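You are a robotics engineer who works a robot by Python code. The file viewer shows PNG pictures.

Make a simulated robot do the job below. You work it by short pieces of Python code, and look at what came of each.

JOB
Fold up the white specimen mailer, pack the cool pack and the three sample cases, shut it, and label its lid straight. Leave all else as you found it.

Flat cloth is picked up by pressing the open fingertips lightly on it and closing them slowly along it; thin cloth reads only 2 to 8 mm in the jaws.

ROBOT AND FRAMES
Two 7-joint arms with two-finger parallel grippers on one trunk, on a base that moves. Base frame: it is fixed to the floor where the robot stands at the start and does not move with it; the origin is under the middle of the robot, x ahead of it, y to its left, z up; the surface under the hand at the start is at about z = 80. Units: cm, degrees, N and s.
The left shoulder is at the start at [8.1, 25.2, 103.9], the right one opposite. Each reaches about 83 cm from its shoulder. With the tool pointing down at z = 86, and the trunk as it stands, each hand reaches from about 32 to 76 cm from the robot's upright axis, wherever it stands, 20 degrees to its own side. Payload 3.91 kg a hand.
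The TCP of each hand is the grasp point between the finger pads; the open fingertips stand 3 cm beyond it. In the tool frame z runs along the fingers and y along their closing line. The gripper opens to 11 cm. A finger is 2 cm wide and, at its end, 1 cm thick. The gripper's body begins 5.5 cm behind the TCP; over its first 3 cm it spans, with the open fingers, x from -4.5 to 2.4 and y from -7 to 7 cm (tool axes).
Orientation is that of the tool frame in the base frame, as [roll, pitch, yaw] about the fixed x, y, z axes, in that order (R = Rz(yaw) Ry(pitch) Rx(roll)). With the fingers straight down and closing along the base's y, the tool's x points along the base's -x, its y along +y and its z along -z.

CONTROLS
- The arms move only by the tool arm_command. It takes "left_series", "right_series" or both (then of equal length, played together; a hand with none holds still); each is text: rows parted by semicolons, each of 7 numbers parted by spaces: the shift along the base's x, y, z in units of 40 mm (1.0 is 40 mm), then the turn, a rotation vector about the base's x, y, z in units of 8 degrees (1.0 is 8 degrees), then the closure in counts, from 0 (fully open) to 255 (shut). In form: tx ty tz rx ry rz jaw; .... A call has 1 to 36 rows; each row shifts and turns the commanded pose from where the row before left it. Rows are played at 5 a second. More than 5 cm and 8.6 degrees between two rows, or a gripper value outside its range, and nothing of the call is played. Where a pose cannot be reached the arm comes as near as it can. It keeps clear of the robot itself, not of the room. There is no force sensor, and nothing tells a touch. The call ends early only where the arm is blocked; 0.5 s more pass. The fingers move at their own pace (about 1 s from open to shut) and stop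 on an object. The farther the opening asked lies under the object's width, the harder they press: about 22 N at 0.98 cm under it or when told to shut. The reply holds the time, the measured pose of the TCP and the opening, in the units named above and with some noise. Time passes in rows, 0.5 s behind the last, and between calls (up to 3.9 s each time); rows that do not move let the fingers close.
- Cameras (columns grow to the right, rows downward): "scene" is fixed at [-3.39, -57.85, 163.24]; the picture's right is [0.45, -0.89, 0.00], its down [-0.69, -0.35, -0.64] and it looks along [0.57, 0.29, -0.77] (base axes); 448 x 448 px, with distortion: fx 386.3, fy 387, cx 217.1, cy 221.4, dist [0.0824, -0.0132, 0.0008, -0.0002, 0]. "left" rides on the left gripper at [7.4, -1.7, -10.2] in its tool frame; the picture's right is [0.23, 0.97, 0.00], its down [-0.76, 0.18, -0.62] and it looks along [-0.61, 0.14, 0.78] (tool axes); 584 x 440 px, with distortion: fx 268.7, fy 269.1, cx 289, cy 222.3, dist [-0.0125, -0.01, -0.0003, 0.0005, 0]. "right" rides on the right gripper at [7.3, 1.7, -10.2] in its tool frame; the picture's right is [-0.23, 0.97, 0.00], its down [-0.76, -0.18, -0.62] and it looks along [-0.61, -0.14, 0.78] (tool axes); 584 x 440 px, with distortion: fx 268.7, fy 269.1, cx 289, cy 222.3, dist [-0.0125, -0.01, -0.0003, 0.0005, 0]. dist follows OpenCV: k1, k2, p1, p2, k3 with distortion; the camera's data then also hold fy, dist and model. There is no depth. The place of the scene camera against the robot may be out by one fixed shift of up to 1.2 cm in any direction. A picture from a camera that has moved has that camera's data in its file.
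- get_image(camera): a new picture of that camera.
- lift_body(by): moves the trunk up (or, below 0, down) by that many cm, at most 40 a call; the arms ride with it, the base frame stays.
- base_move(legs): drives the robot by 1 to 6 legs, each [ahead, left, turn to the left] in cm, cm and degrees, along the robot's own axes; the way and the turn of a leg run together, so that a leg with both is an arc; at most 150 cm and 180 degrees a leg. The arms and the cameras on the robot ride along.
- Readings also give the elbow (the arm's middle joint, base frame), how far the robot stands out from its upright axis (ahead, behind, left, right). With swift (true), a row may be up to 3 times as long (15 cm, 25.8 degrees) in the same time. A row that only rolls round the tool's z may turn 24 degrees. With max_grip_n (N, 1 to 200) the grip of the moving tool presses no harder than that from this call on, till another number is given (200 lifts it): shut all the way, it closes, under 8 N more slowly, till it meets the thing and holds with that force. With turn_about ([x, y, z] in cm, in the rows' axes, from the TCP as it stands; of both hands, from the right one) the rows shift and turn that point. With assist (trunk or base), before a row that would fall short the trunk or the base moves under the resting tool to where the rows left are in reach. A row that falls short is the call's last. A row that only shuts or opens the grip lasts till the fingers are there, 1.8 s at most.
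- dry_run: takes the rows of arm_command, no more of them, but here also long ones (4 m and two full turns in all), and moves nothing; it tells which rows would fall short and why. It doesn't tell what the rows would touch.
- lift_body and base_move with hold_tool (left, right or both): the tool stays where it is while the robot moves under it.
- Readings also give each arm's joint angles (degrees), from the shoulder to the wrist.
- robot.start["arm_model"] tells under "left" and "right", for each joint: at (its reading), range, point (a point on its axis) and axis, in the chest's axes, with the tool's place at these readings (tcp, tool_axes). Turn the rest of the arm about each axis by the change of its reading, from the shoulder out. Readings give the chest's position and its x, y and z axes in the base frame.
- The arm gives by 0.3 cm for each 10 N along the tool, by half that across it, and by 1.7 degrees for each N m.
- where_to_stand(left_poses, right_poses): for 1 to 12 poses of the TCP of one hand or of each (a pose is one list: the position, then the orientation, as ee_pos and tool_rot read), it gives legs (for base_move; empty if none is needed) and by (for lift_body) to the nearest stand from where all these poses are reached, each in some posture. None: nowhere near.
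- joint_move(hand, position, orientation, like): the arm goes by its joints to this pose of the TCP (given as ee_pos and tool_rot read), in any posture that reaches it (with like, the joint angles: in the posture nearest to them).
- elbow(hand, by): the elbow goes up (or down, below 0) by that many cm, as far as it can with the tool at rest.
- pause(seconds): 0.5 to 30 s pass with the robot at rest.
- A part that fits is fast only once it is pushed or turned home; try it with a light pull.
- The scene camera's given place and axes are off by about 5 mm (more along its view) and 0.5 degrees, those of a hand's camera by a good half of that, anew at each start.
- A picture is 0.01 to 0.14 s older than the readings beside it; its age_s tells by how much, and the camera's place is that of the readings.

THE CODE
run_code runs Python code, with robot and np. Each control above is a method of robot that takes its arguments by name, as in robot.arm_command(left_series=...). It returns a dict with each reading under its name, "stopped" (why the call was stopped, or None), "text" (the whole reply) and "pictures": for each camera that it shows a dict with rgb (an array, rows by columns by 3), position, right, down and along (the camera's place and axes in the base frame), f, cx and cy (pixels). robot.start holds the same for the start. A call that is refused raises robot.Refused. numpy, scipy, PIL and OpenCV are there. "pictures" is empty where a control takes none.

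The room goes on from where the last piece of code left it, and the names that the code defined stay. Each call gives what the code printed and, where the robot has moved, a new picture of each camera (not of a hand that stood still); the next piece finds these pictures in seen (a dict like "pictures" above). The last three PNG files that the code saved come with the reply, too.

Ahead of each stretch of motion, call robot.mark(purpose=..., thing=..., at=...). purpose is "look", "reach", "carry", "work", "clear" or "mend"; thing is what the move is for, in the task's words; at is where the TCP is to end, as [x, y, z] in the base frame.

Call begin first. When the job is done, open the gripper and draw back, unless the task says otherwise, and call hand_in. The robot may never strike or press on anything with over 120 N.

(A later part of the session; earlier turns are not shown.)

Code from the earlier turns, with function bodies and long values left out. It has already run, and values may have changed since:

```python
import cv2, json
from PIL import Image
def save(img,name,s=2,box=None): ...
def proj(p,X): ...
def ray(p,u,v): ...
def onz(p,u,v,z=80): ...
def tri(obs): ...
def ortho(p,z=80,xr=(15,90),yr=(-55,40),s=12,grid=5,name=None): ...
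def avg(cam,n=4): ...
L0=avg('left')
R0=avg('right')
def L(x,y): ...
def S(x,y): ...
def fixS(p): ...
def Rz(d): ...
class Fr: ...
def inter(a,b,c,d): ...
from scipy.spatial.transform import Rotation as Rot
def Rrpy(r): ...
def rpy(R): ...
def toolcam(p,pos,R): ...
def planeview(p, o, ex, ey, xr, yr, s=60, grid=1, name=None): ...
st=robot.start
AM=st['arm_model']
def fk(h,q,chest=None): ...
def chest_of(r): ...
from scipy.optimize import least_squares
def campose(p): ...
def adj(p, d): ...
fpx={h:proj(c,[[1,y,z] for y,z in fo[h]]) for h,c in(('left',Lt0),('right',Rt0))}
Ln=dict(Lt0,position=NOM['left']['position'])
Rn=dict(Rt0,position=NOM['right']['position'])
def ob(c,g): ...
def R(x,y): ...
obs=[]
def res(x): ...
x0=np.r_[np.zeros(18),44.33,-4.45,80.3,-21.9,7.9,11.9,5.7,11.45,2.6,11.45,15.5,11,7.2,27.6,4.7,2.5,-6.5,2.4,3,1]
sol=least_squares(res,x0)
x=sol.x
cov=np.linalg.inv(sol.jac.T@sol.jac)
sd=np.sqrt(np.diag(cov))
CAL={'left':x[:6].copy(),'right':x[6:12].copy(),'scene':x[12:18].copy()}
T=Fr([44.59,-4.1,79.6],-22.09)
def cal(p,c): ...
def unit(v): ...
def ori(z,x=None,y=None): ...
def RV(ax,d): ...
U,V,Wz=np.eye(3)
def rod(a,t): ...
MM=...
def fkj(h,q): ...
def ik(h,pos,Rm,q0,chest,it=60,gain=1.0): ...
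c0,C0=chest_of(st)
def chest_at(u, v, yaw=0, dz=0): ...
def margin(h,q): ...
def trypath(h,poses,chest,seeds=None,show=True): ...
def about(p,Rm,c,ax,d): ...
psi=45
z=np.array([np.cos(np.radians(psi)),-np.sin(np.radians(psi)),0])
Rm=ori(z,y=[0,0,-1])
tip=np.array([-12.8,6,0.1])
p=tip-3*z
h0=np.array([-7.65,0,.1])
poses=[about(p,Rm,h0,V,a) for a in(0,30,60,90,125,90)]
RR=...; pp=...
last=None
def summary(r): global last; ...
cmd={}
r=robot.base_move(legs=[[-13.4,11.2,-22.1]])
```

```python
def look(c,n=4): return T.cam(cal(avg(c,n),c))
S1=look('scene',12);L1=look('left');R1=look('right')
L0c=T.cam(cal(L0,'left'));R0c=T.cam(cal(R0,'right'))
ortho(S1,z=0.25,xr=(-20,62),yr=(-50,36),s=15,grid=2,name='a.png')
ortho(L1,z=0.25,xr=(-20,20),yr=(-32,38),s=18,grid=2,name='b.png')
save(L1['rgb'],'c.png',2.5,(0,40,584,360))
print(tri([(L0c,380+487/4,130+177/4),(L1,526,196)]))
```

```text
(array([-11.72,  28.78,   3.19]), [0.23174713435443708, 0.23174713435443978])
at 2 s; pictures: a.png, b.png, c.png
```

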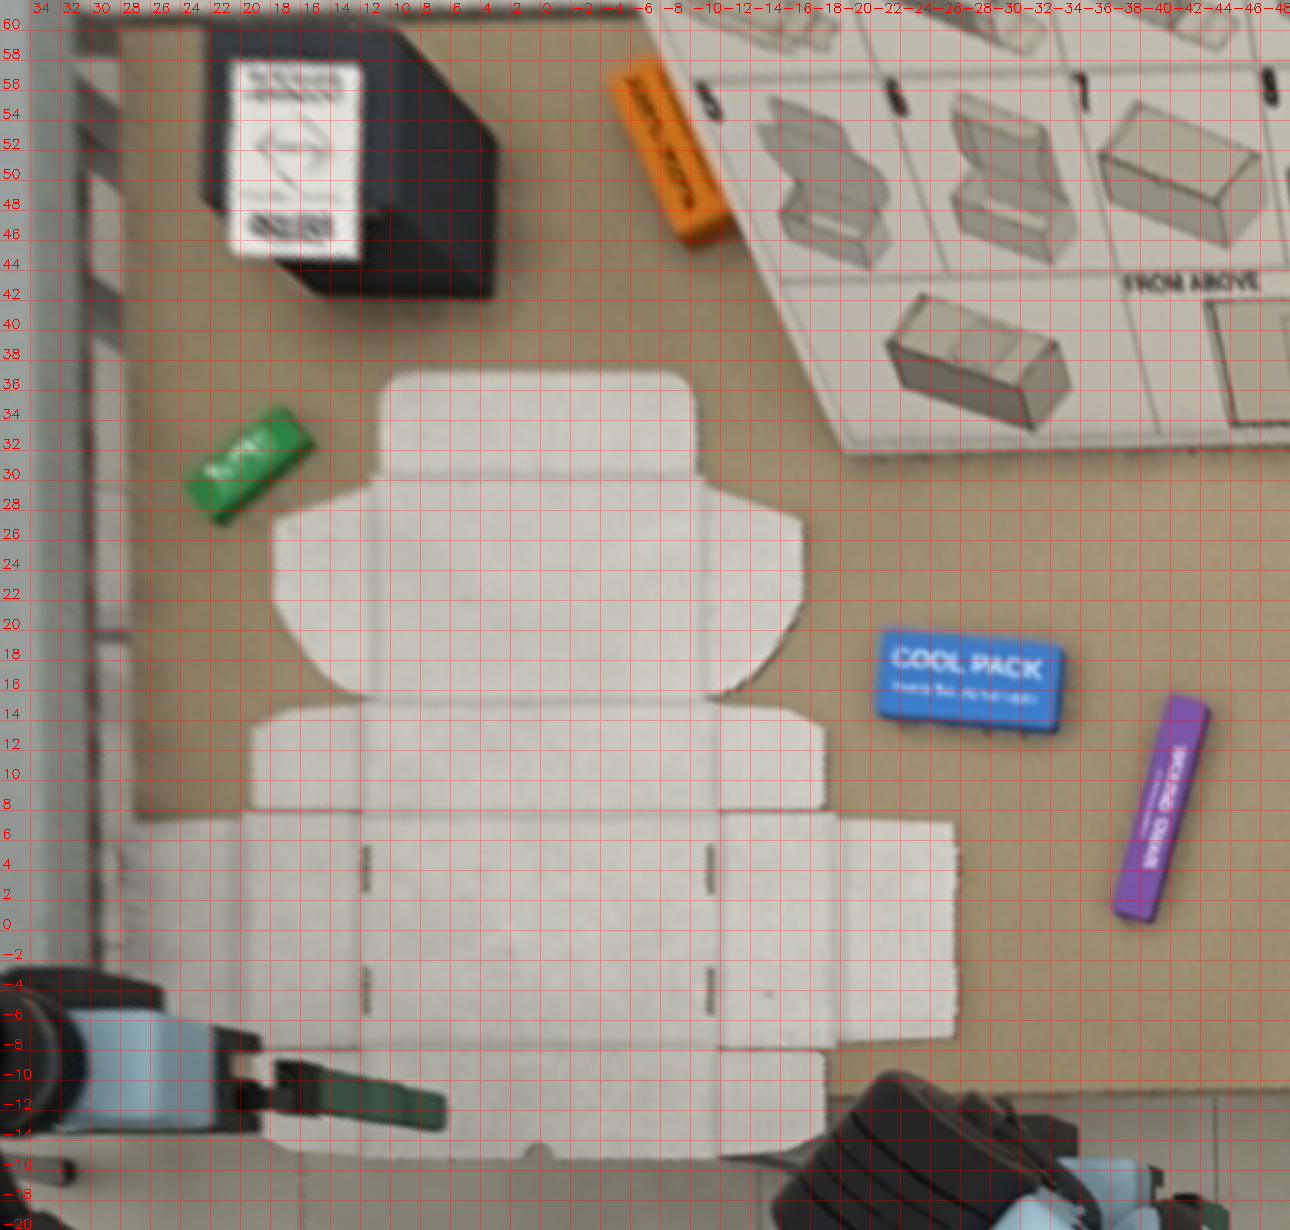

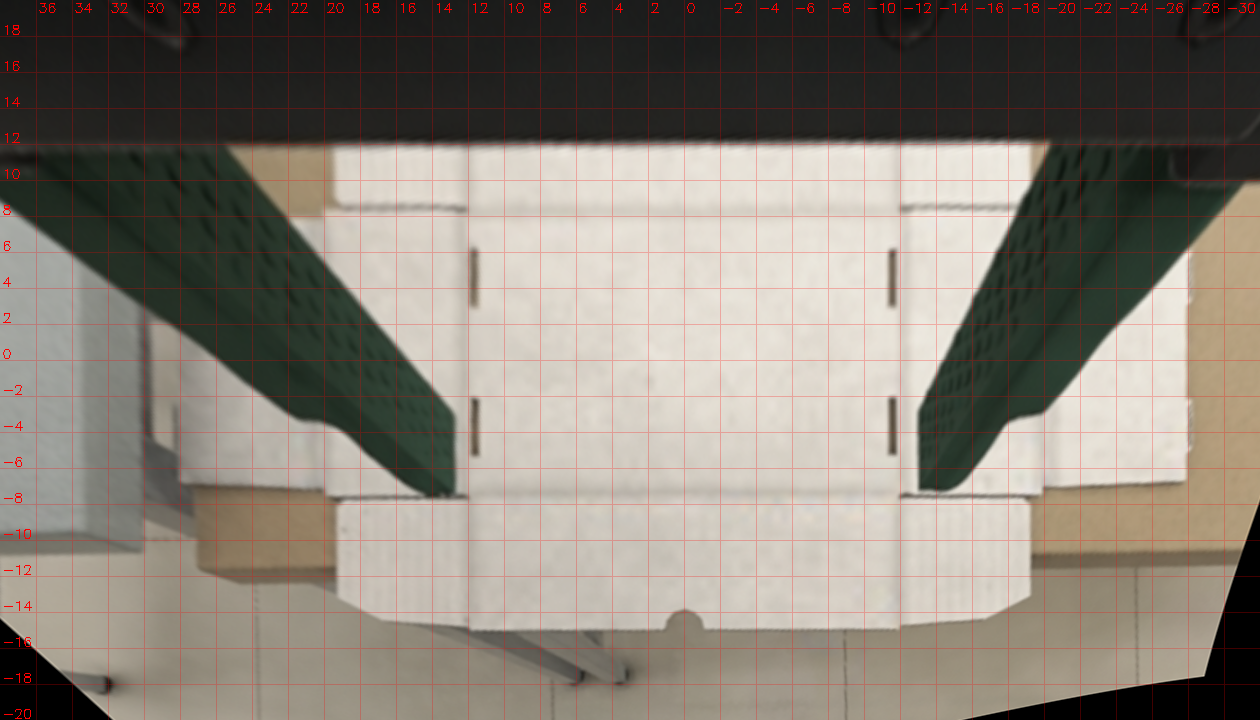

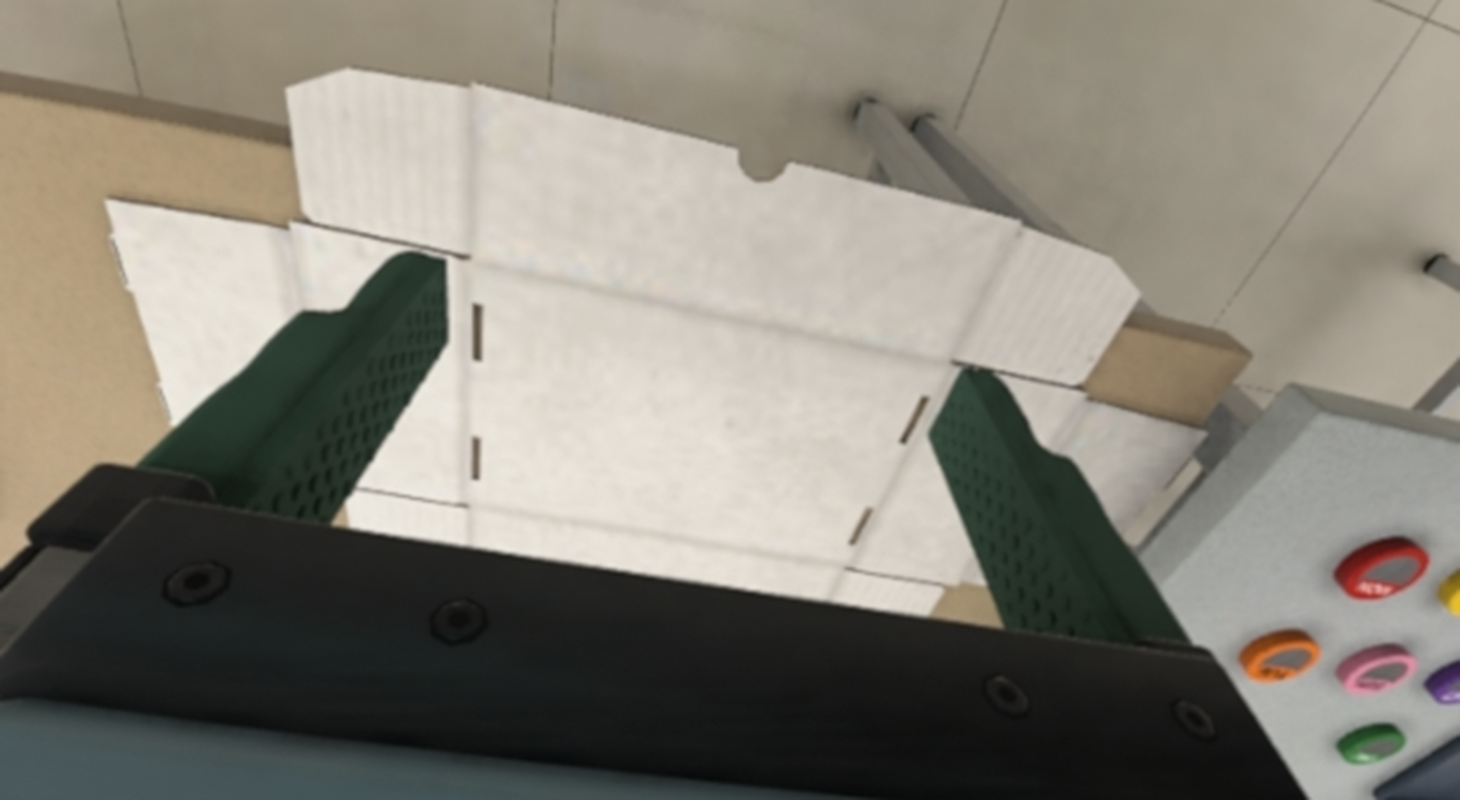

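```python
L1r=avg('left',6)
def L1p(x,y): return (L1r,(x+.5)/2.5-.5,40+(y+.5)/2.5-.5)
for xy,g in [((469,257),('c',-1,-1)),((952,362),('c',-1,1)),((468,506),('c',1,-1)),((846,568),('c',1,1)),((478,305),('a',-1,-1)),((477,360),('b',-1,-1)),((476,437),('b',1,-1)),((476,479),('a',1,-1)),
  ((925,397),('a',-1,1)),((903,443),('b',-1,1)),((869,508),('b',1,1)),((853,545),('a',1,1)),((106,199),('i',-1,-1)),((1207,430),('i',-1,1))]: ob(L1p(*xy),g)
def res(x):
    dl,dr,ds=x[0:6],x[6:12],x[12:18];fr=Fr([x[18],x[19],x[20]],x[21])
    G={'c':x[22:24],'a':x[24:26],'b':x[26:28],'l':x[28:30],'i':x[30:32]}
    a,b,zs,xs,zt,xf=x[32:38]
    r=[]
    F=[[xf,-5.5,zt],[-xf,-5.5,zt],[xf,5.5,zt],[-xf,5.5,zt],[xs,-a,zs],[xs,-b,zs],[xs,b,zs],[xs,a,zs]]
    r+=list((proj(adj(Ln,dl),F)-fpx['left']).ravel()/1.5);r+=list((proj(adj(Rn,dr),F)-fpx['right']).ravel()/1.5)
    for (p,u,v),(k,su,sv) in obs:
        d=dl if (p is L0 or p is L1r) else dr if p is R0 else ds
        if p is L1r: p=adj(p,x[38:44])
        r+=list((proj(adj(p,d),fr.w([su*G[k][0],sv*G[k][1],0]))[0]-[u,v])/(0.4 if d is ds else .8))
    r+=list(dl/.3)+list(dr/.3)+list(ds/[1,1,1,.5,.5,.5])+[(xs-2.45)/.1,(zt-2.97)/.05,(xf-1)/.05]+list(x[38:44]/.05)
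    return np.array(r)
sol=least_squares(res,np.r_[sol.x[:38],np.zeros(6)]);x=sol.x
sd=np.sqrt(np.diag(np.linalg.inv(sol.jac.T@sol.jac)))
print(np.sqrt(np.mean(sol.fun**2)));print(x[:6],x[6:12],x[12:18]);print(x[18:22],sd[18:22]);print(x[22:32]);print(x[32:])
CAL={'left':x[:6].copy(),'right':x[6:12].copy(),'scene':x[12:18].copy()}
print([robot.get_image(camera='left')['pictures']['left']['position'] for i in range(3)], robot.get_image(camera='left').keys())
```

```text
0.6535064138256212
[ 0.31 -0.04  0.41  0.14 -0.08  0.15] [ 0.2  -0.09  0.3  -0.18 -0.    0.15] [-1.15  0.57  1.16 -0.39 -0.03 -0.14]
[ 44.46  -4.19  80.04 -21.97] [0.07 0.06 0.12 0.14]
[ 7.85 11.86  5.59 11.41  2.49 11.44 15.39 11.09  7.11 27.44]
[ 4.52  2.48 -6.37  2.37  2.95  0.95 -0.   -0.11  0.04  0.06 -0.    0.02]
[array([ 22.59,   0.66, 109.97]), array([ 22.59,   0.66, 109.97]), array([ 22.59,   0.66, 109.97])] dict_keys(['stopped', 'text', 'taken', 'pictures'])
at 2 s; pictures: none, as the robot has not moved
```

```python
from scipy.interpolate import CubicSpline, PchipInterpolator
from scipy.spatial.transform import RotationSpline, Slerp
T=Fr([44.46,-4.19,79.85],-21.97)
jaw={'left':0,'right':0}
def meas(r,h): return T.l(r[h+'_ee_pos']),T.R.T@Rrpy(r[h+'_tool_rot'])
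def sync(r,hs=('left','right')):
    for h in hs: cmd[h]=meas(r,h)
sync(last)
def G(g): return float(np.clip(255*(1-g/11.0),0,255))
def gapof(h): return 11*(1-jaw[h]/255)
def resample(ps,Rs,gs,v,w,n=None,ease=True):
    ps=np.array(ps);Rs=Rot.from_matrix(np.array(Rs));gs=np.array(gs,float)
    d=np.maximum(np.linalg.norm(np.diff(ps,axis=0),axis=1)/v,np.degrees((Rs[1:]*Rs[:-1].inv()).magnitude())/w)+np.abs(np.diff(gs))*1e-3+1e-6
    s=np.r_[0,np.cumsum(d)]
    if n is None: n=max(1,int(np.ceil(s[-1]-1e-3))+(1 if ease and s[-1]>1.5 else 0))
    wt=np.ones(n)
    if ease and n>2: wt[0]=wt[-1]=.5
    t=np.minimum(np.cumsum(wt)/wt.sum()*s[-1],s[-1])
    Pn=np.stack([np.interp(t,s,ps[:,i]) for i in range(3)],1);Rn_=Slerp(s,Rs)(t).as_matrix()
    return [(Pn[i],Rn_[i],float(np.interp(t[i],s,gs))) for i in range(n)]
def here(h): return (cmd[h][0],cmd[h][1],gapof(h))
def way(a,keys,v=4.0,w=7.5,n=None,smooth=True,ease=True):
    ks=[a]
    for k in keys: ks.append((np.array(k[0],float),k[1] if len(k)>1 and k[1] is not None else ks[-1][1],k[2] if len(k)>2 else ks[-1][2]))
    Pp=np.array([k[0] for k in ks]);Rs=Rot.from_matrix(np.array([k[1] for k in ks]));gs=[k[2] for k in ks]
    d=np.maximum(np.linalg.norm(np.diff(Pp,axis=0),axis=1)/v,np.degrees((Rs[1:]*Rs[:-1].inv()).magnitude())/w)+1e-3
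    s=np.r_[0,np.cumsum(d)];t=np.unique(np.r_[np.linspace(0,s[-1],200),s]);t=t[np.r_[True,np.diff(t)>1e-7]]
    Pd=PchipInterpolator(s,Pp)(t) if smooth and len(ks)>2 else np.stack([np.interp(t,s,Pp[:,i]) for i in range(3)],1)
    return resample(Pd,Slerp(s,Rs)(np.minimum(t,s[-1])).as_matrix(),np.interp(t,s,gs),v,w,n,ease)
def curve(f,a,b,v=2.0,w=6.,n=None,ease=True):
    ks=[f(t) for t in np.linspace(a,b,120)]
    return resample([k[0] for k in ks],[k[1] for k in ks],[k[2] for k in ks],v,w,n,ease)
def rows(h,path,a=None):
    p,Rm=a[:2] if a else cmd[h];out=[]
    for q,Q,g in path:
        out.append('%.4f %.4f %.4f %.4f %.4f %.4f %.1f'%(*(T.R@(q-p)/4),*(T.R@np.degrees(Rot.from_matrix(Q@Rm.T).as_rotvec())/8),G(g)));p,Rm=q,Q
    return '; '.join(out)
def play(left=None,right=None,quiet=False,**kw):
    ps={h:list(p) for h,p in(('left',left),('right',right)) if p}
    n=max(len(p) for p in ps.values())
    for p in ps.values(): p+= [p[-1]]*(n-len(p))
    k=int(np.ceil(n/36));m=int(np.ceil(n/k))
    for i in range(0,n,m):
        r=robot.arm_command(**{h+'_series':rows(h,p[i:i+m]) for h,p in ps.items()},**kw)
        for h,p in ps.items(): e=p[i:i+m][-1];cmd[h]=(e[0],e[1]);jaw[h]=G(e[2])
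        if r['stopped']:
            print('STOPPED',r['stopped']);print(r['text']);summary(r);sync(r,ps.keys());raise RuntimeError('stopped')
    global last;last=r
    if not quiet: summary(r)
    extra=[l for l in r['text'].split('\n') if not l.startswith(('time','left_','right_','trunk travel','robot x','stands','chest'))]
    if extra: print('TEXT',extra)
    return r
def dry(left=None,right=None):
    ps={h:list(p) for h,p in(('left',left),('right',right)) if p}
    n=max(len(p) for p in ps.values())
    for p in ps.values(): p+= [p[-1]]*(n-len(p))
    idx=np.unique(np.linspace(0,n-1,min(n,36)).round().astype(int))
    r=robot.dry_run(**{h+'_series':rows(h,[p[i] for i in idx]) for h,p in ps.items()});print(n,'rows:',r['text'])
def mark(purpose,thing,p): robot.mark(purpose=purpose,thing=thing,at=[round(float(a),1) for a in T.w(p)])
def chestT(r): c,C=chest_of(r);return T.l(c),T.R.T@C
def sim(h,path,every=4,q0=None):
    q=np.array(q0 if q0 is not None else last[h+'_joint angles'],float);ch=chestT(last);mm=999;me=0
    for i,(p,Rm,g) in enumerate(path):
        q,e,ps=ik(h,p,Rm,q,ch,it=9,gain=.5);mm=min(mm,margin(h,q));me=max(me,e)
        if every and(i%every==0 or i==len(path)-1): print('  ',i,q.round(0),'e%.1f'%e,'elbow',ps[3].round(0))
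    print(h,'min margin %.0f max err %.2f'%(mm,me));return q
zA=unit([1,-1,0]);RA=ori(zA,y=[0,0,-1]);tipA=np.array([-12.9,6,0.1]);pA=tipA-3*zA
preA=pA-5*zA
Rmid=Slerp([0,1],Rot.from_matrix([cmd['left'][1],RA]))(.65).as_matrix()
pa=way(here('left'),[(preA+[-1,0,9],Rmid,6),(preA,RA,4)])
hF=np.array([-7.6,0,.1])
pb=way(pa[-1],[(pA,)],v=2)
pc=curve(lambda a:(*about(pA,RA,hF,V,a),0),0,125)
sim('left',pa+pb+pc);dry(pa);dry(pa+pb+pc)
print(np.array([np.r_[p,Rm[:,2]] for p,Rm,g in pa]))
```

```text
0 [130.  19. -72. 108. -79. 104. -88.] e0.0 elbow [-18.  29.  29.]
   4 [119.  51. -68. 137. -90.  78. -81.] e0.0 elbow [-27.  45.  23.]
   8 [  95.   78.  -68.  144. -119.   39.  -76.] e5.7 elbow [-41.  53.  20.]
   12 [  22.   62.  -25.  143. -164.   13.  -64.] e0.0 elbow [-51.  50.   7.]
   16 [  20.   46.  -25.  133. -145.    5.  -93.] e0.0 elbow [-53.  44.  -0.]
   20 [  23.   36.  -20.  135. -136.   25.  -97.] e0.0 elbow [-52.  39.  -4.]
   24 [  35.   29.  -14.  139. -131.   61.  -76.] e0.0 elbow [-46.  36.  -5.]
   28 [  54.   29.  -16.  132. -118.   82.  -55.] e0.0 elbow [-37.  36.  -3.]
   32 [  70.   29.  -23.  116. -102.   92.  -41.] e0.0 elbow [-31.  36.   2.]
   36 [ 82.  28. -32.  95. -86.  97. -34.] e0.0 elbow [-26.  35.   6.]
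   40 [ 91.  26. -42.  73. -72. 101. -31.] e0.0 elbow [-23.  34.   9.]
left min margin 0 max err 6.20
15 rows: left hand would fall short: row 7, 8, 9, 10, 11, 12, 13, 14, 15 (row 7: joint 4 at its end (1 is at the shoulder); short by 1.0 cm and 4.0 degrees; another posture of the arm reaches the last pose; with assist the robot looks for a place from which the rows are in reach)
41 rows: left hand would fall short: row 6, 7, 8, 9, 10, 11, 12, 13, 14, 15, 16, 17, 18, 19 (row 6: joint 4 at its end (1 is at the shoulder); short by 1.0 cm and 4.0 degrees; another posture of the arm reaches the last pose; with assist the robot looks for a place from which the rows are in reach)
[[-15.34  -0.72  19.35   0.02  -0.05  -1.  ]
 [-16.23   1.62  18.49   0.07  -0.16  -0.99]
 [-17.02   3.82  17.53   0.12  -0.25  -0.96]
 [-17.72   5.81  16.46   0.18  -0.35  -0.92]
 [-18.3    7.58  15.3    0.24  -0.43  -0.87]
 [-18.78   9.08  14.06   0.29  -0.51  -0.81]
 [-19.15  10.27  12.76   0.35  -0.58  -0.74]
 [-19.4   11.11  11.39   0.41  -0.63  -0.66]
 [-19.53  11.58   9.97   0.46  -0.68  -0.57]
 [-19.55  11.66   8.5    0.52  -0.71  -0.47]
 [-19.49  11.66   6.86   0.57  -0.74  -0.37]
 [-19.35  11.66   5.07   0.61  -0.74  -0.27]
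 [-19.11  11.66   3.14   0.65  -0.74  -0.16]
 [-18.77  11.66   1.13   0.69  -0.72  -0.05]
 [-18.56  11.66   0.1    0.71  -0.71   0.  ]]
at 2 s; pictures: scene
```

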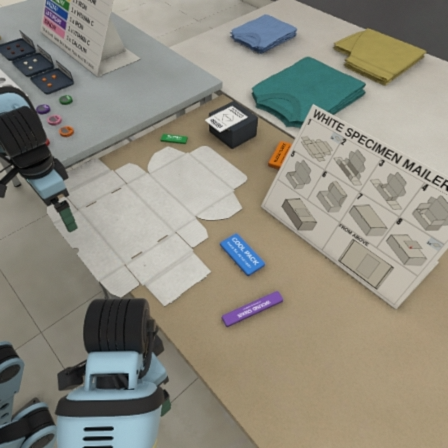

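```python
def boxpts(lo,hi,st_=0.7):
    ax=[np.linspace(lo[i],hi[i],max(2,int(np.ceil((hi[i]-lo[i])/st_))+1)) for i in range(3)]
    g=np.stack(np.meshgrid(*ax,indexing='ij'),-1).reshape(-1,3)
    return g[np.any((np.abs(g-lo)<1e-6)|(np.abs(g-hi)<1e-6),1)]
_body=np.vstack([boxpts([-2.4,-7,-8.5],[2.4,7,-5.5]),boxpts([-4.5,-3.5,-8.5],[2.4,3.5,-5.5]),boxpts([-4.5,-7,-8.5],[2.4,7,-5.5],1.5),boxpts([-4.5,-4.5,-15],[4,4.5,-8.5],1)])
_sp=np.random.RandomState(0).randn(250,3);_sp=_sp/np.linalg.norm(_sp,axis=1)[:,None]*6+[0,0,-19]
_f=np.vstack([boxpts([-1,0,0],[1,1,3],.4),boxpts([-1,0,-5.5],[1,1.5,0],.5)])
def cloud(h,p,Rm,g):
    sy=-1 if h=='left' else 1
    parts={'finger':np.vstack([_f+[0,g/2,0],(_f+[0,g/2,0])*[1,-1,1]]),'body':_body,'cam':np.vstack([boxpts([5,sy*1.7-2.6,-14],[10.3,sy*1.7+2.6,-8.6],1),boxpts([3,-1,-15],[7,1,-12],1)]),'wrist':_sp}
    return {k:v@Rm.T+p for k,v in parts.items()}
def dbox(X,lo,hi):
    d=np.maximum(np.array(lo)-X,X-np.array(hi));return np.linalg.norm(np.maximum(d,0),axis=1)+np.minimum(d.max(1),0)
ENV={'table':([-11.4,-120,-3],[62,27.2,0]),'grey':([-11.8,28.6,0],[64,120,3.4]),'cool':([13,-35,0],[20,-22,2.3]),'swab':([0,-45,0],[16,-38,2.3]),'greyitems':([-3,36,3],[60,100,6.5])}
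# blank model: panels as (name, R, origin, lo, hi) ; angles in deg
def panels(fr,F=0,Bk=0,Ld=0,Tk=0,ear=(0,0,0,0),side=((0,0,0),(0,0,0)),wing=(0,0),R0_=None):
    Rb=fr.R if R0_ is None else R0_;o=fr.o+Rb@[0,0,.1];out={}
    def add(n,Rm,o,lo,hi): out[n]=(Rm,o,np.array(list(lo)+[-.1]),np.array(list(hi)+[.1]))
    add('floor',Rb,o,(-7.6,-12.05),(7.6,12.05))
    Rf=Rb@RV(V,F);of=o+Rb@[-7.6,0,0];add('front',Rf,of,(-7.45,-11.8),(0,11.8))
    Rk=Rb@RV(V,-Bk);ok=o+Rb@[7.6,0,0];add('back',Rk,ok,(0,-11.8),(7.5,11.8))
    Rl=Rk@RV(V,-Ld);ol=ok+Rk@[7.5,0,0];add('lid',Rl,ol,(0,-11),(15,11))
    add('tuck',Rl@RV(V,-Tk),ol+Rl@[15,0,0],(0,-10.6),(7.1,10.6))
    for i,(s,nm) in enumerate(((1,'L'),(-1,'R'))):
        def yr(a): return (0,a) if s>0 else (-a,0)
        y=yr(7.25)
        add('fear'+nm,Rf@RV(U,s*ear[i]),of+Rf@[0,s*11.8,0],(-7.1,y[0]),(-.3,y[1]))
        add('bear'+nm,Rk@RV(U,s*ear[2+i]),ok+Rk@[0,s*11.8,0],(.3,y[0]),(7.1,y[1]))
        y=yr(6.7);add('wing'+nm,Rl@RV(U,s*wing[i]),ol+Rl@[0,s*11,0],(3,y[0]),(13.5,y[1]))
        a,b,c=side[i];R1_=Rb@RV(U,s*a);o1=o+Rb@[0,s*12.05,0];y=yr(7.55);add('outer'+nm,R1_,o1,(-7.8,y[0]),(7.8,y[1]))
        R2=R1_@RV(U,s*b);o2=o1+R1_@[0,s*7.55,0];y=yr(.65);add('bridge'+nm,R2,o2,(-7.35,y[0]),(7.35,y[1]))
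        R3=R2@RV(U,s*c);o3=o2+R2@[0,s*.65,0];y=yr(7.25);add('inner'+nm,R3,o3,(-7.25,y[0]),(7.25,y[1]))
    return out
def check(h,path,pan=None,other=None,thr=1.0,env=None):
    from scipy.spatial import cKDTree
    out={}
    for i,k in enumerate(path):
        cl=cloud(h,*k);pn=pan(i) if callable(pan) else pan
        tree=None
        if other is not None:
            o=other[min(i,len(other)-1)];tree=cKDTree(np.vstack(list(cloud('right' if h=='left' else 'left',*o).values())))
        for part,X in cl.items():
            ds={n:dbox(X,*b).min() for n,b in (env or ENV).items()}
            for n,(Rm,o,lo,hi) in (pn or {}).items(): ds[n]=dbox((X-o)@Rm,lo,hi).min()
            if tree is not None: ds['other']=tree.query(X)[0].min()-1
            for n,d in ds.items():
                if d<thr:
                    e=out.setdefault((part,n),[9,0,i,i]);e[3]=i
                    if d<e[0]: e[0]=d;e[1]=i
    print(h,'near:',{'%s-%s'%k:'%.2f@%d(%d-%d)'%tuple(v) for k,v in out.items()})
def draw(p,pan,name=None,s=2,box=None,pts=None):
    im=cv2.resize(p['rgb'],None,fx=s,fy=s,interpolation=cv2.INTER_CUBIC)
    for n,(Rm,o,lo,hi) in pan.items():
        c=np.array([[lo[0],lo[1],0],[hi[0],lo[1],0],[hi[0],hi[1],0],[lo[0],hi[1],0],[lo[0],lo[1],0]])
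        X=np.vstack([np.linspace(c[i],c[i+1],12) for i in range(4)])@Rm.T+o;uv=(proj(p,X)+.5)*s-.5
        for a,b in zip(uv[:-1],uv[1:]):
            if a[0]>-5000 and b[0]>-5000: cv2.line(im,tuple(int(t) for t in a.round()),tuple(int(t) for t in b.round()),(255,0,0),1,cv2.LINE_AA)
    if pts is not None:
        for a in (proj(p,pts)+.5)*s-.5: cv2.circle(im,tuple(int(t) for t in a.round()),3,(0,0,255),1)
    if box: im=im[int(box[1]*s):int(box[3]*s),int(box[0]*s):int(box[2]*s)]
    if name: Image.fromarray(im).save(name)
    return im
Bx=Fr([0,0,0],0)
sl=Slerp([0,1],Rot.from_matrix([cmd['left'][1],RA]))
pa=way(here('left'),[([-18,3,8],sl(.3).as_matrix(),7),([-19,9,1.5],sl(.68).as_matrix(),5),(preA,RA,4)])
pb=way(pa[-1],[(pA,)],v=2)
sim('left',pa+pb+pc);dry(pa+pb+pc);check('left',pa+pb,panels(Bx))
```

```text
0 [129.  19. -73. 108. -80. 103. -87.] e0.0 elbow [-18.  29.  28.]
   4 [ 112.   44.  -78.  137. -108.   73.  -75.] e0.0 elbow [-25.  42.  19.]
   8 [  85.   66.  -76.  144. -144.   39.  -67.] e1.1 elbow [-37.  50.  14.]
   12 [  22.   58.  -28.  139. -161.   11.  -72.] e0.0 elbow [-51.  48.   5.]
   16 [  20.   46.  -25.  133. -143.    5.  -94.] e0.0 elbow [-53.  44.  -0.]
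   20 [  23.   35.  -20.  135. -135.   25.  -98.] e0.0 elbow [-52.  39.  -4.]
   24 [  35.   29.  -14.  139. -131.   61.  -76.] e0.0 elbow [-46.  36.  -5.]
   28 [  54.   29.  -16.  132. -118.   82.  -55.] e0.0 elbow [-37.  36.  -3.]
   32 [  70.   29.  -22.  116. -102.   92.  -41.] e0.0 elbow [-31.  36.   2.]
   36 [ 82.  28. -32.  95. -86.  97. -34.] e0.0 elbow [-26.  35.   6.]
   40 [ 91.  26. -42.  73. -73. 102. -31.] e0.0 elbow [-23.  34.   9.]
left min margin 0 max err 1.10
41 rows: left hand would fall short: row 7, 8, 9, 10, 11, 12 (row 7: joint 4 at its end (1 is at the shoulder); short by 1.4 cm and 6.0 degrees; another posture of the arm reaches the last pose; with assist the robot looks for a place from which the rows are in reach)
left near: {'finger-table': '0.79@18(18-18)'}
at 2 s; pictures: scene
```

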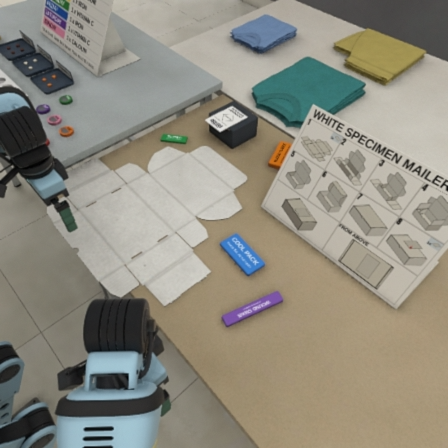

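```python
Rm1=ori([.1,-.5,-.85],x=[-1,-.15,0]);Rm2=ori([.42,-.86,-.25],y=[0,.25,-1])
pa=way(here('left'),[([-17.5,3,9],Rm1,7),([-18.8,9.5,1.8],Rm2,5),(preA,RA,4)])
pb=way(pa[-1],[(pA,)],v=2)
sim('left',pa+pb+pc);dry(pa+pb+pc);check('left',pa+pb,panels(Bx))
```

```text
0 [129.  19. -72. 108. -80. 103. -88.] e0.0 elbow [-18.  29.  28.]
   4 [109.  45. -72. 132. -96.  70. -86.] e0.0 elbow [-25.  43.  18.]
   8 [  83.   68.  -71.  140. -118.   28.  -93.] e0.0 elbow [-38.  51.  15.]
   12 [  27.   61.  -32.  136. -139.    3.  -92.] e0.0 elbow [-50.  49.   7.]
   16 [  19.   45.  -24.  133. -134.    6. -104.] e0.0 elbow [-54.  43.  -0.]
   20 [  22.   32.  -17.  135. -132.   28. -103.] e0.0 elbow [-53.  38.  -5.]
   24 [  35.   26.  -12.  139. -131.   63.  -78.] e0.0 elbow [-47.  35.  -6.]
   28 [  53.   27.  -15.  132. -119.   84.  -56.] e0.0 elbow [-37.  35.  -3.]
   32 [  69.   28.  -21.  116. -103.   94.  -41.] e0.0 elbow [-31.  36.   1.]
   36 [ 82.  28. -31.  95. -87.  98. -34.] e0.0 elbow [-26.  35.   6.]
   40 [ 91.  25. -42.  73. -73. 102. -31.] e0.0 elbow [-23.  34.   9.]
left min margin 4 max err 0.00
41 rows: every row is in reach
left near: {'finger-table': '0.79@18(18-18)'}
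at 2 s; pictures: scene
```

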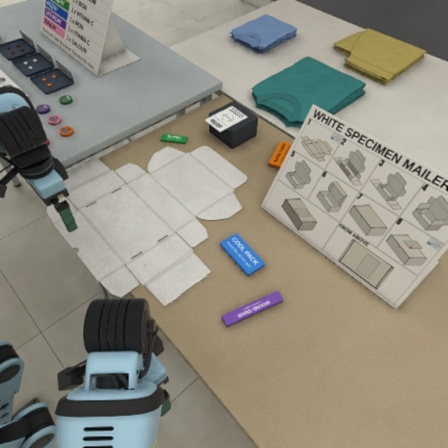

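```python
mark('reach','mailer front wall',preA)
r=play(left=pa)
L2=look('left');draw(L2,panels(Bx),'a.png');
```

```text
left T-pos [-18.62  11.69   0.25] z[ 0.7  -0.71  0.  ] x[-0.71 -0.7   0.  ] gap 3.97 q[  15.   51.  -23.  134. -140.    0.  -96.] | err [-0.06  0.04  0.15] 0.3deg
right T-pos [-20.56 -42.57  16.25] z[ 0. -0. -1.] x[-1.   -0.01 -0.  ] gap 10.98 q[  92.   78.  -33.  127.  101. -115.   49.] | err [ 0.01  0.   -0.02] 0.0deg
t 5.9 stopped None robot [-57.77  -4.29] 0.2699999999999996 chest z 105.18
TEXT ["left joints allow a turn about the tool's z of: [100.0, -320.0]"]
at 6 s; pictures: scene, left, a.png
```

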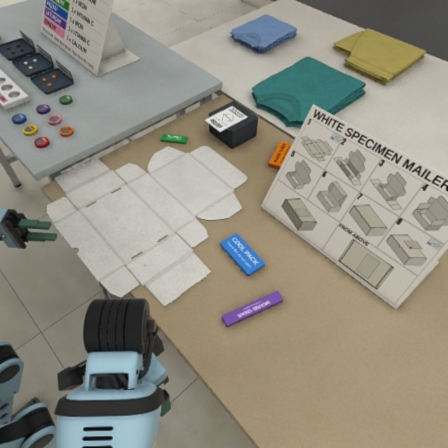

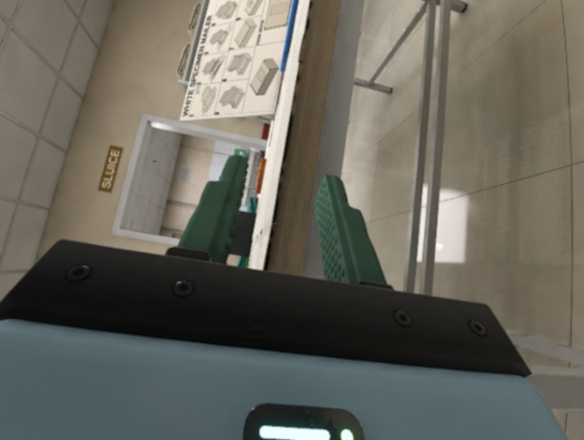

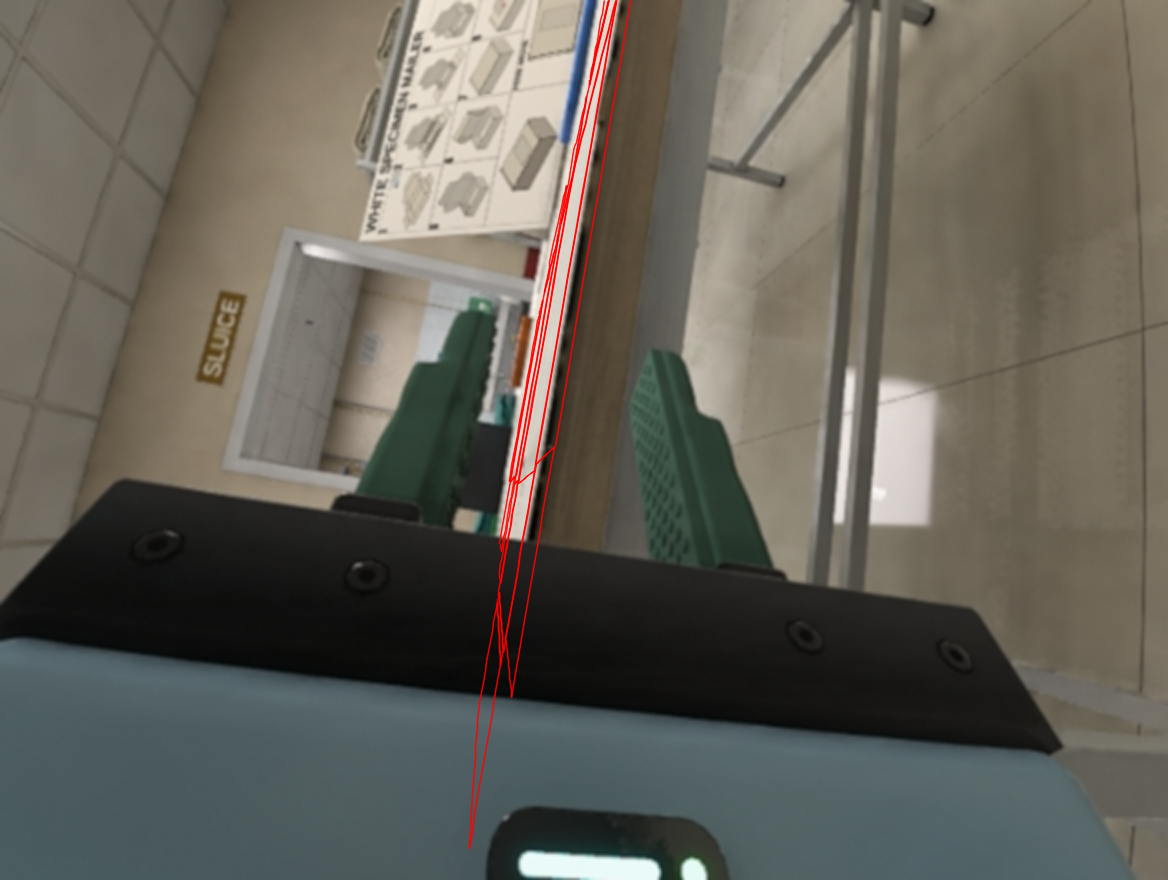

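```python
planeview(L2,[-15.05,0,0],[0,-1,0],[0,0,-1],(-9,9),(-2,3),s=70,grid=.5,name='a.png');print(L2['position'])
```

```text
[-30.7   13.76   1.6 ]
at 6 s; pictures: a.png
```

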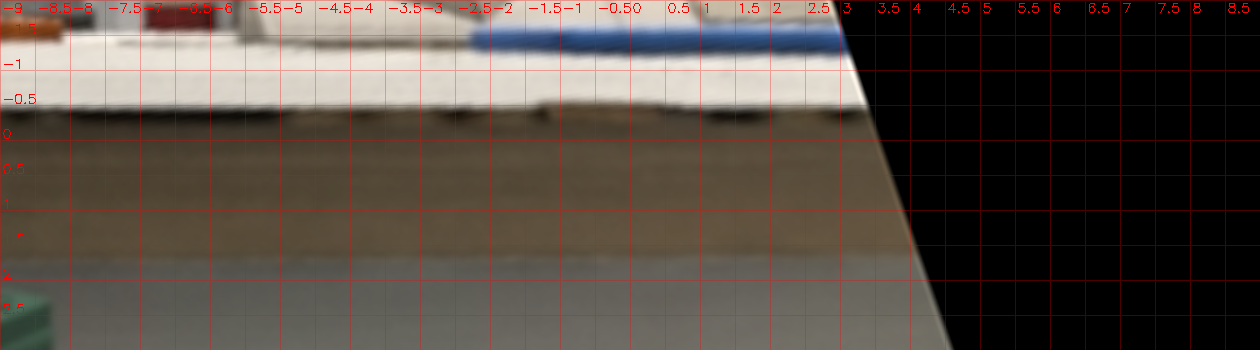

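```python
T=Fr([44.46,-4.19,80.0],-21.97)
for h in cmd: cmd[h]=(cmd[h][0]-[0,0,.15],cmd[h][1])
cmd['left']=(cmd['left'][0]+[-.03,.02,.08],cmd['left'][1])
tipA=np.array([-12.7,6,0.2]);pA=tipA-3*zA
pb=way(here('left'),[(pA,RA,2.0)],v=2)
mark('reach','mailer front wall',pA)
r=play(left=pb+[(pA,RA,0)])
hF=np.array([-7.6,0,.2])
def frontpose(a,g=0,sh=(0,0,0)):
    p,Rm=about(pA,RA,hF,V,a);return p+np.array(sh),Rm,g
pc=curve(frontpose,0,120,w=6.5)
mark('work','fold front wall',pc[-1][0])
r=play(left=pc)
L3=look('left');S3=look('scene');draw(S3,panels(Bx,F=120),'a.png',s=4,box=(10,110,290,330));
```

```text
left T-pos [-14.67   8.08   0.12] z[ 0.7  -0.71  0.  ] x[-0.71 -0.7   0.  ] gap 0.29 q[  26.   42.  -28.  130. -141.    8.  -98.] | err [ 0.15 -0.04 -0.08] 0.3deg
right T-pos [-20.56 -42.58  16.1 ] z[ 0. -0. -1.] x[-1.   -0.01 -0.  ] gap 10.98 q[  92.   78.  -33.  127.  101. -115.   49.] | err [ 0.    0.   -0.02] 0.0deg
t 7.6 stopped None robot [-57.77  -4.29] 0.2699999999999996 chest z 105.18
TEXT ["left joints allow a turn about the tool's z of: [100.0, -220.0]"]
left T-pos [-3.92  8.08  6.51] z[-0.35 -0.71 -0.61] x[ 0.35 -0.71  0.62] gap 0.29 q[ 88.  25. -37.  79. -78. 102. -31.] | err [ 0.07 -0.04  0.06] 0.4deg
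right T-pos [-20.58 -42.56  16.11] z[ 0. -0. -1.] x[-1.   -0.01 -0.  ] gap 10.98 q[  92.   78.  -33.  127.  102. -115.   49.] | err [-0.02  0.01 -0.01] 0.0deg
t 12.1 stopped None robot [-57.77  -4.29] 0.2699999999999996 chest z 105.1
TEXT ["left joints allow a turn about the tool's z of: [140.0, -210.0]"]
at 12 s; pictures: scene, left, a.png
```

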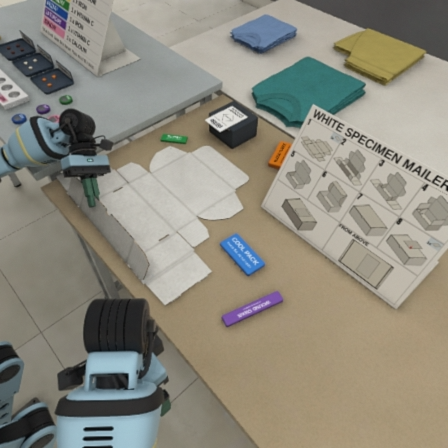

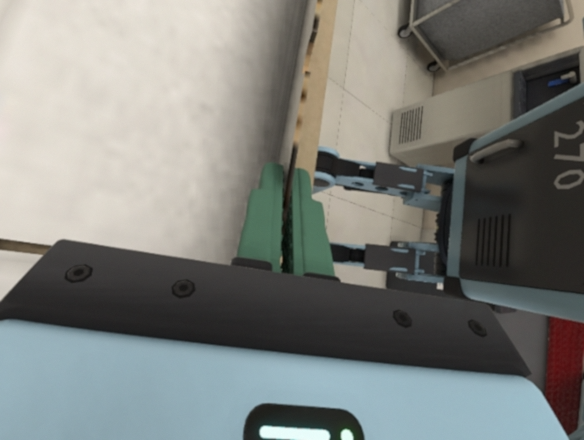

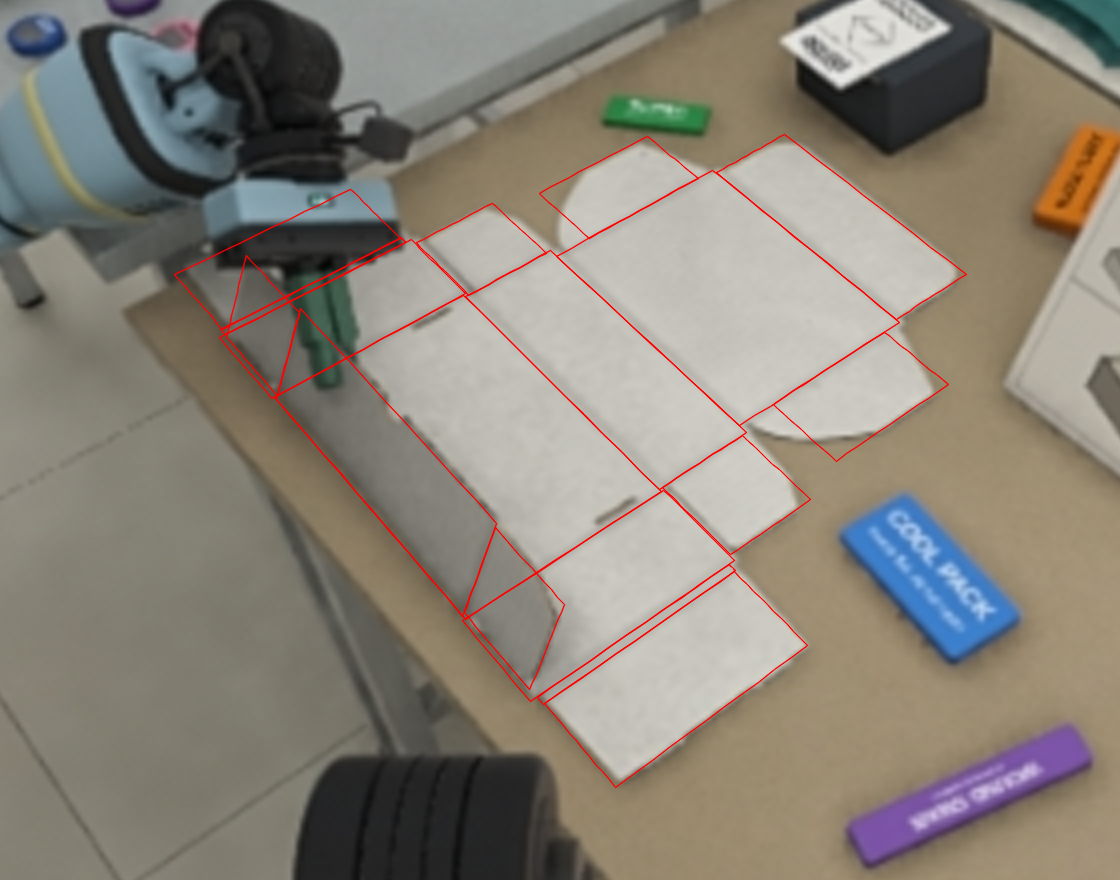

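```python
pc=curve(lambda a:frontpose(a,g=min(4.5,(120-a)*.2)),120,85,w=5)
mark('work','fold front wall',pc[-1][0])
r=play(left=pc)
L3=look('left');S3=look('scene');draw(S3,panels(Bx,F=90),'a.png',s=5,box=(10,130,230,330));draw(L3,panels(Bx,F=90),'b.png',s=2);
```

```text
left T-pos [-8.21  8.22  7.47] z[ 0.07 -0.71 -0.7 ] x[-0.06 -0.71  0.71] gap 4.51 q[ 77.  36. -33. 112. -94.  84. -38.] | err [0.02 0.1  0.08] 0.3deg
right T-pos [-20.57 -42.58  16.1 ] z[ 0. -0. -1.] x[-1.   -0.01 -0.  ] gap 10.98 q[  92.   78.  -33.  127.  102. -115.   49.] | err [-0.01 -0.   -0.02] 0.0deg
t 14.3 stopped None robot [-57.77  -4.29] 0.2699999999999996 chest z 105.1
TEXT ["left joints allow a turn about the tool's z of: [130.0, -210.0]"]
at 14 s; pictures: scene, left, a.png, b.png
```

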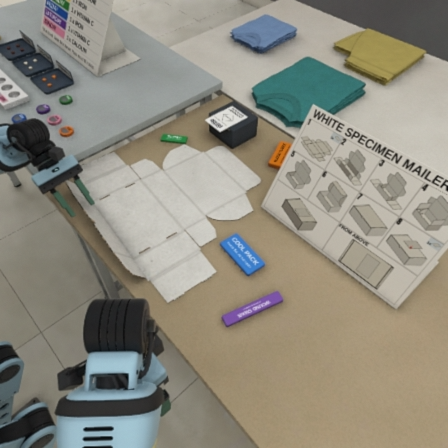

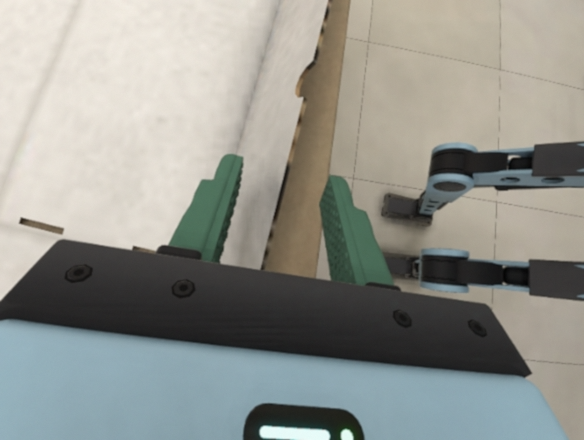

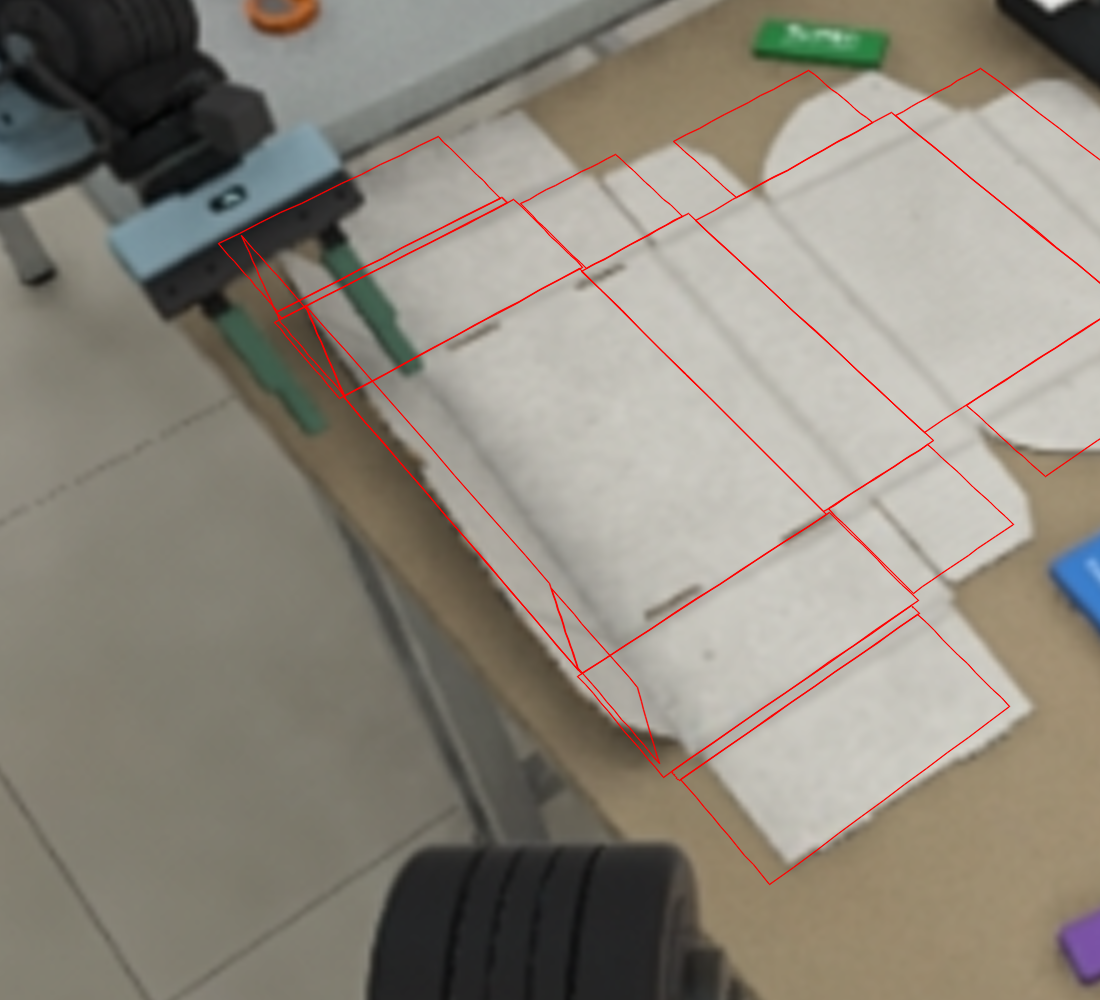

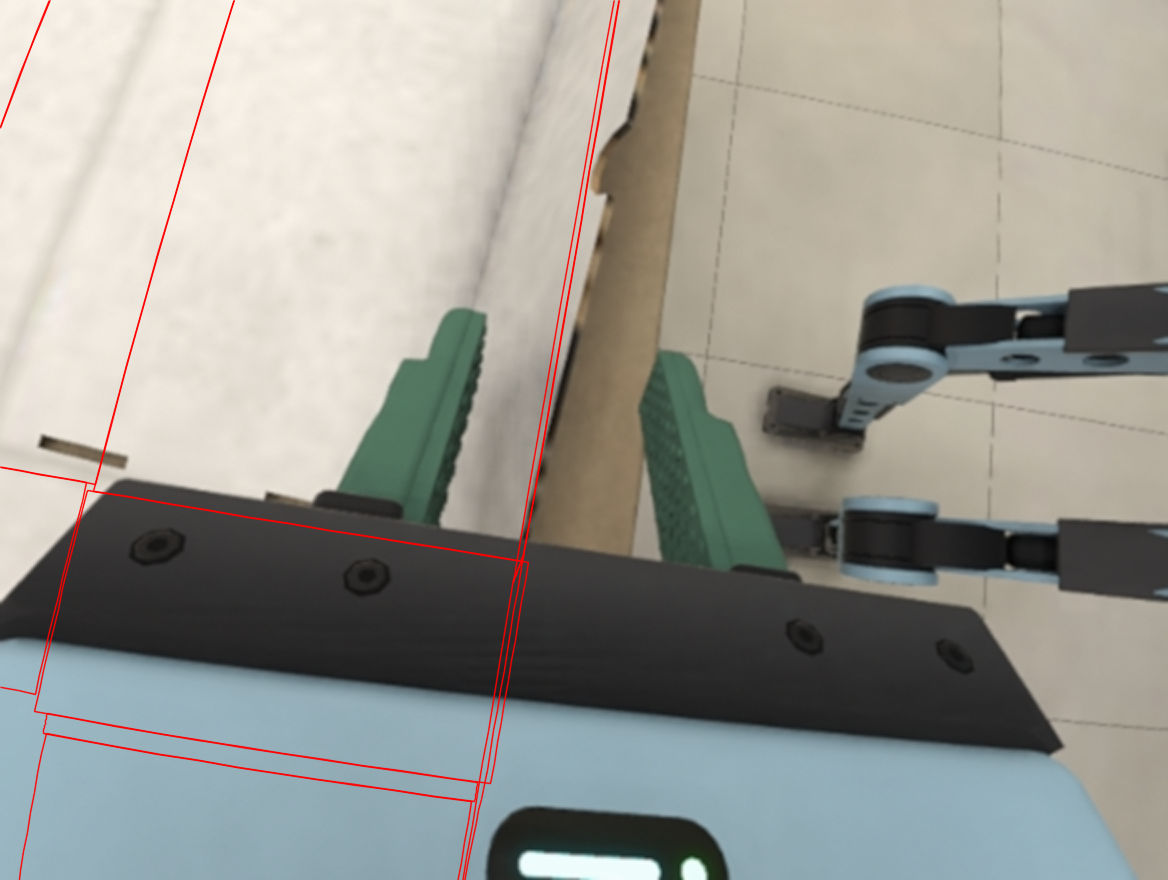

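```python
def fit(obs_,par,fixed={}):
    # obs_: (cam,(u,v),panel,(a,b)) ; par: dict name->init
    names=list(par)
    def model(x):
        d=dict(fixed);d.update(zip(names,x));return d,mk(d)
    def rs(x):
        d,pn=model(x);out=[]
        for p,uv,n,ab in obs_:
            Rm,o,lo,hi=pn[n];X=o+Rm@[ab[0],ab[1],ab[2] if len(ab)>2 else 0]
            out+=list(proj(p,X)[0]-uv)
        return out
    s=least_squares(rs,list(par.values()),loss='soft_l1');d,pn=model(s.x)
    print({k:round(float(v),2) for k,v in d.items()},'res',np.round(s.fun,1));return d
def mk(d):
    g=lambda k:d.get(k,0)
    fr=Fr([g('u'),g('v'),g('w')],g('yaw'))
    return panels(fr,F=g('F'),Bk=g('B'),Ld=g('L'),Tk=g('T'),ear=(g('eFL'),g('eFR'),g('eBL'),g('eBR')),side=((g('sL'),g('bL'),g('iL')),(g('sR'),g('bR'),g('iR'))),wing=(g('wL'),g('wR')),R0_=fr.R@RV(V,g('pitch'))@RV(U,g('roll')))
def px(x,y,s=1,o=(0,0)): return np.array([o[0]+(x+.5)/s-.5,o[1]+(y+.5)/s-.5])
s5=lambda x,y:px(x,y,5,(10,130));s2=lambda x,y:px(x,y,2)
d=fit([(S3,s5(646,617),'floor',(-5.6,-11.42,.1)),(S3,s5(702,587),'floor',(-2.5,-11.42,.1)),(S3,s5(450,350),'floor',(-5.6,11.42,.1)),(S3,s5(624,266),'floor',(5.6,11.42,.1)),(S3,s5(873,498),'floor',(7.85,-11.86,.1)),
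 (S3,s5(1033,710),'innerR',(7.11,-7.2)),(S3,s5(788,864),'innerR',(-7.11,-7.2)),(S3,s5(522,110),'innerL',(7.11,7.2)),
 (L3,s2(40,441),'floor',(5.6,11.42,.1)),(L3,s2(126,462),'floor',(2.5,11.42,.1)),(L3,s2(609,196),'front',(-7.45,1.05)),(L3,s2(630,127),'front',(-7.45,-1.05))],dict(u=2.5,v=0,yaw=0,F=65))
draw(S3,mk(d),'a.png',s=5,box=(10,130,290,330));draw(L3,mk(d),'b.png',s=2);
```

```text
{'u': 3.26, 'v': -0.35, 'yaw': -4.5, 'F': 56.1} res [ 0.1 -0.5 -0.4 -0.4 -0.5 -0.7 -0.1 -0.5 -0.1 -0.3  0.2 -0.9 -0.1 -0.4 -0.3 -0.3  1.1 -0.8  0.1 -0.6  0.4  0.1 -1.4  0.4]
at 14 s; pictures: a.png, b.png
```

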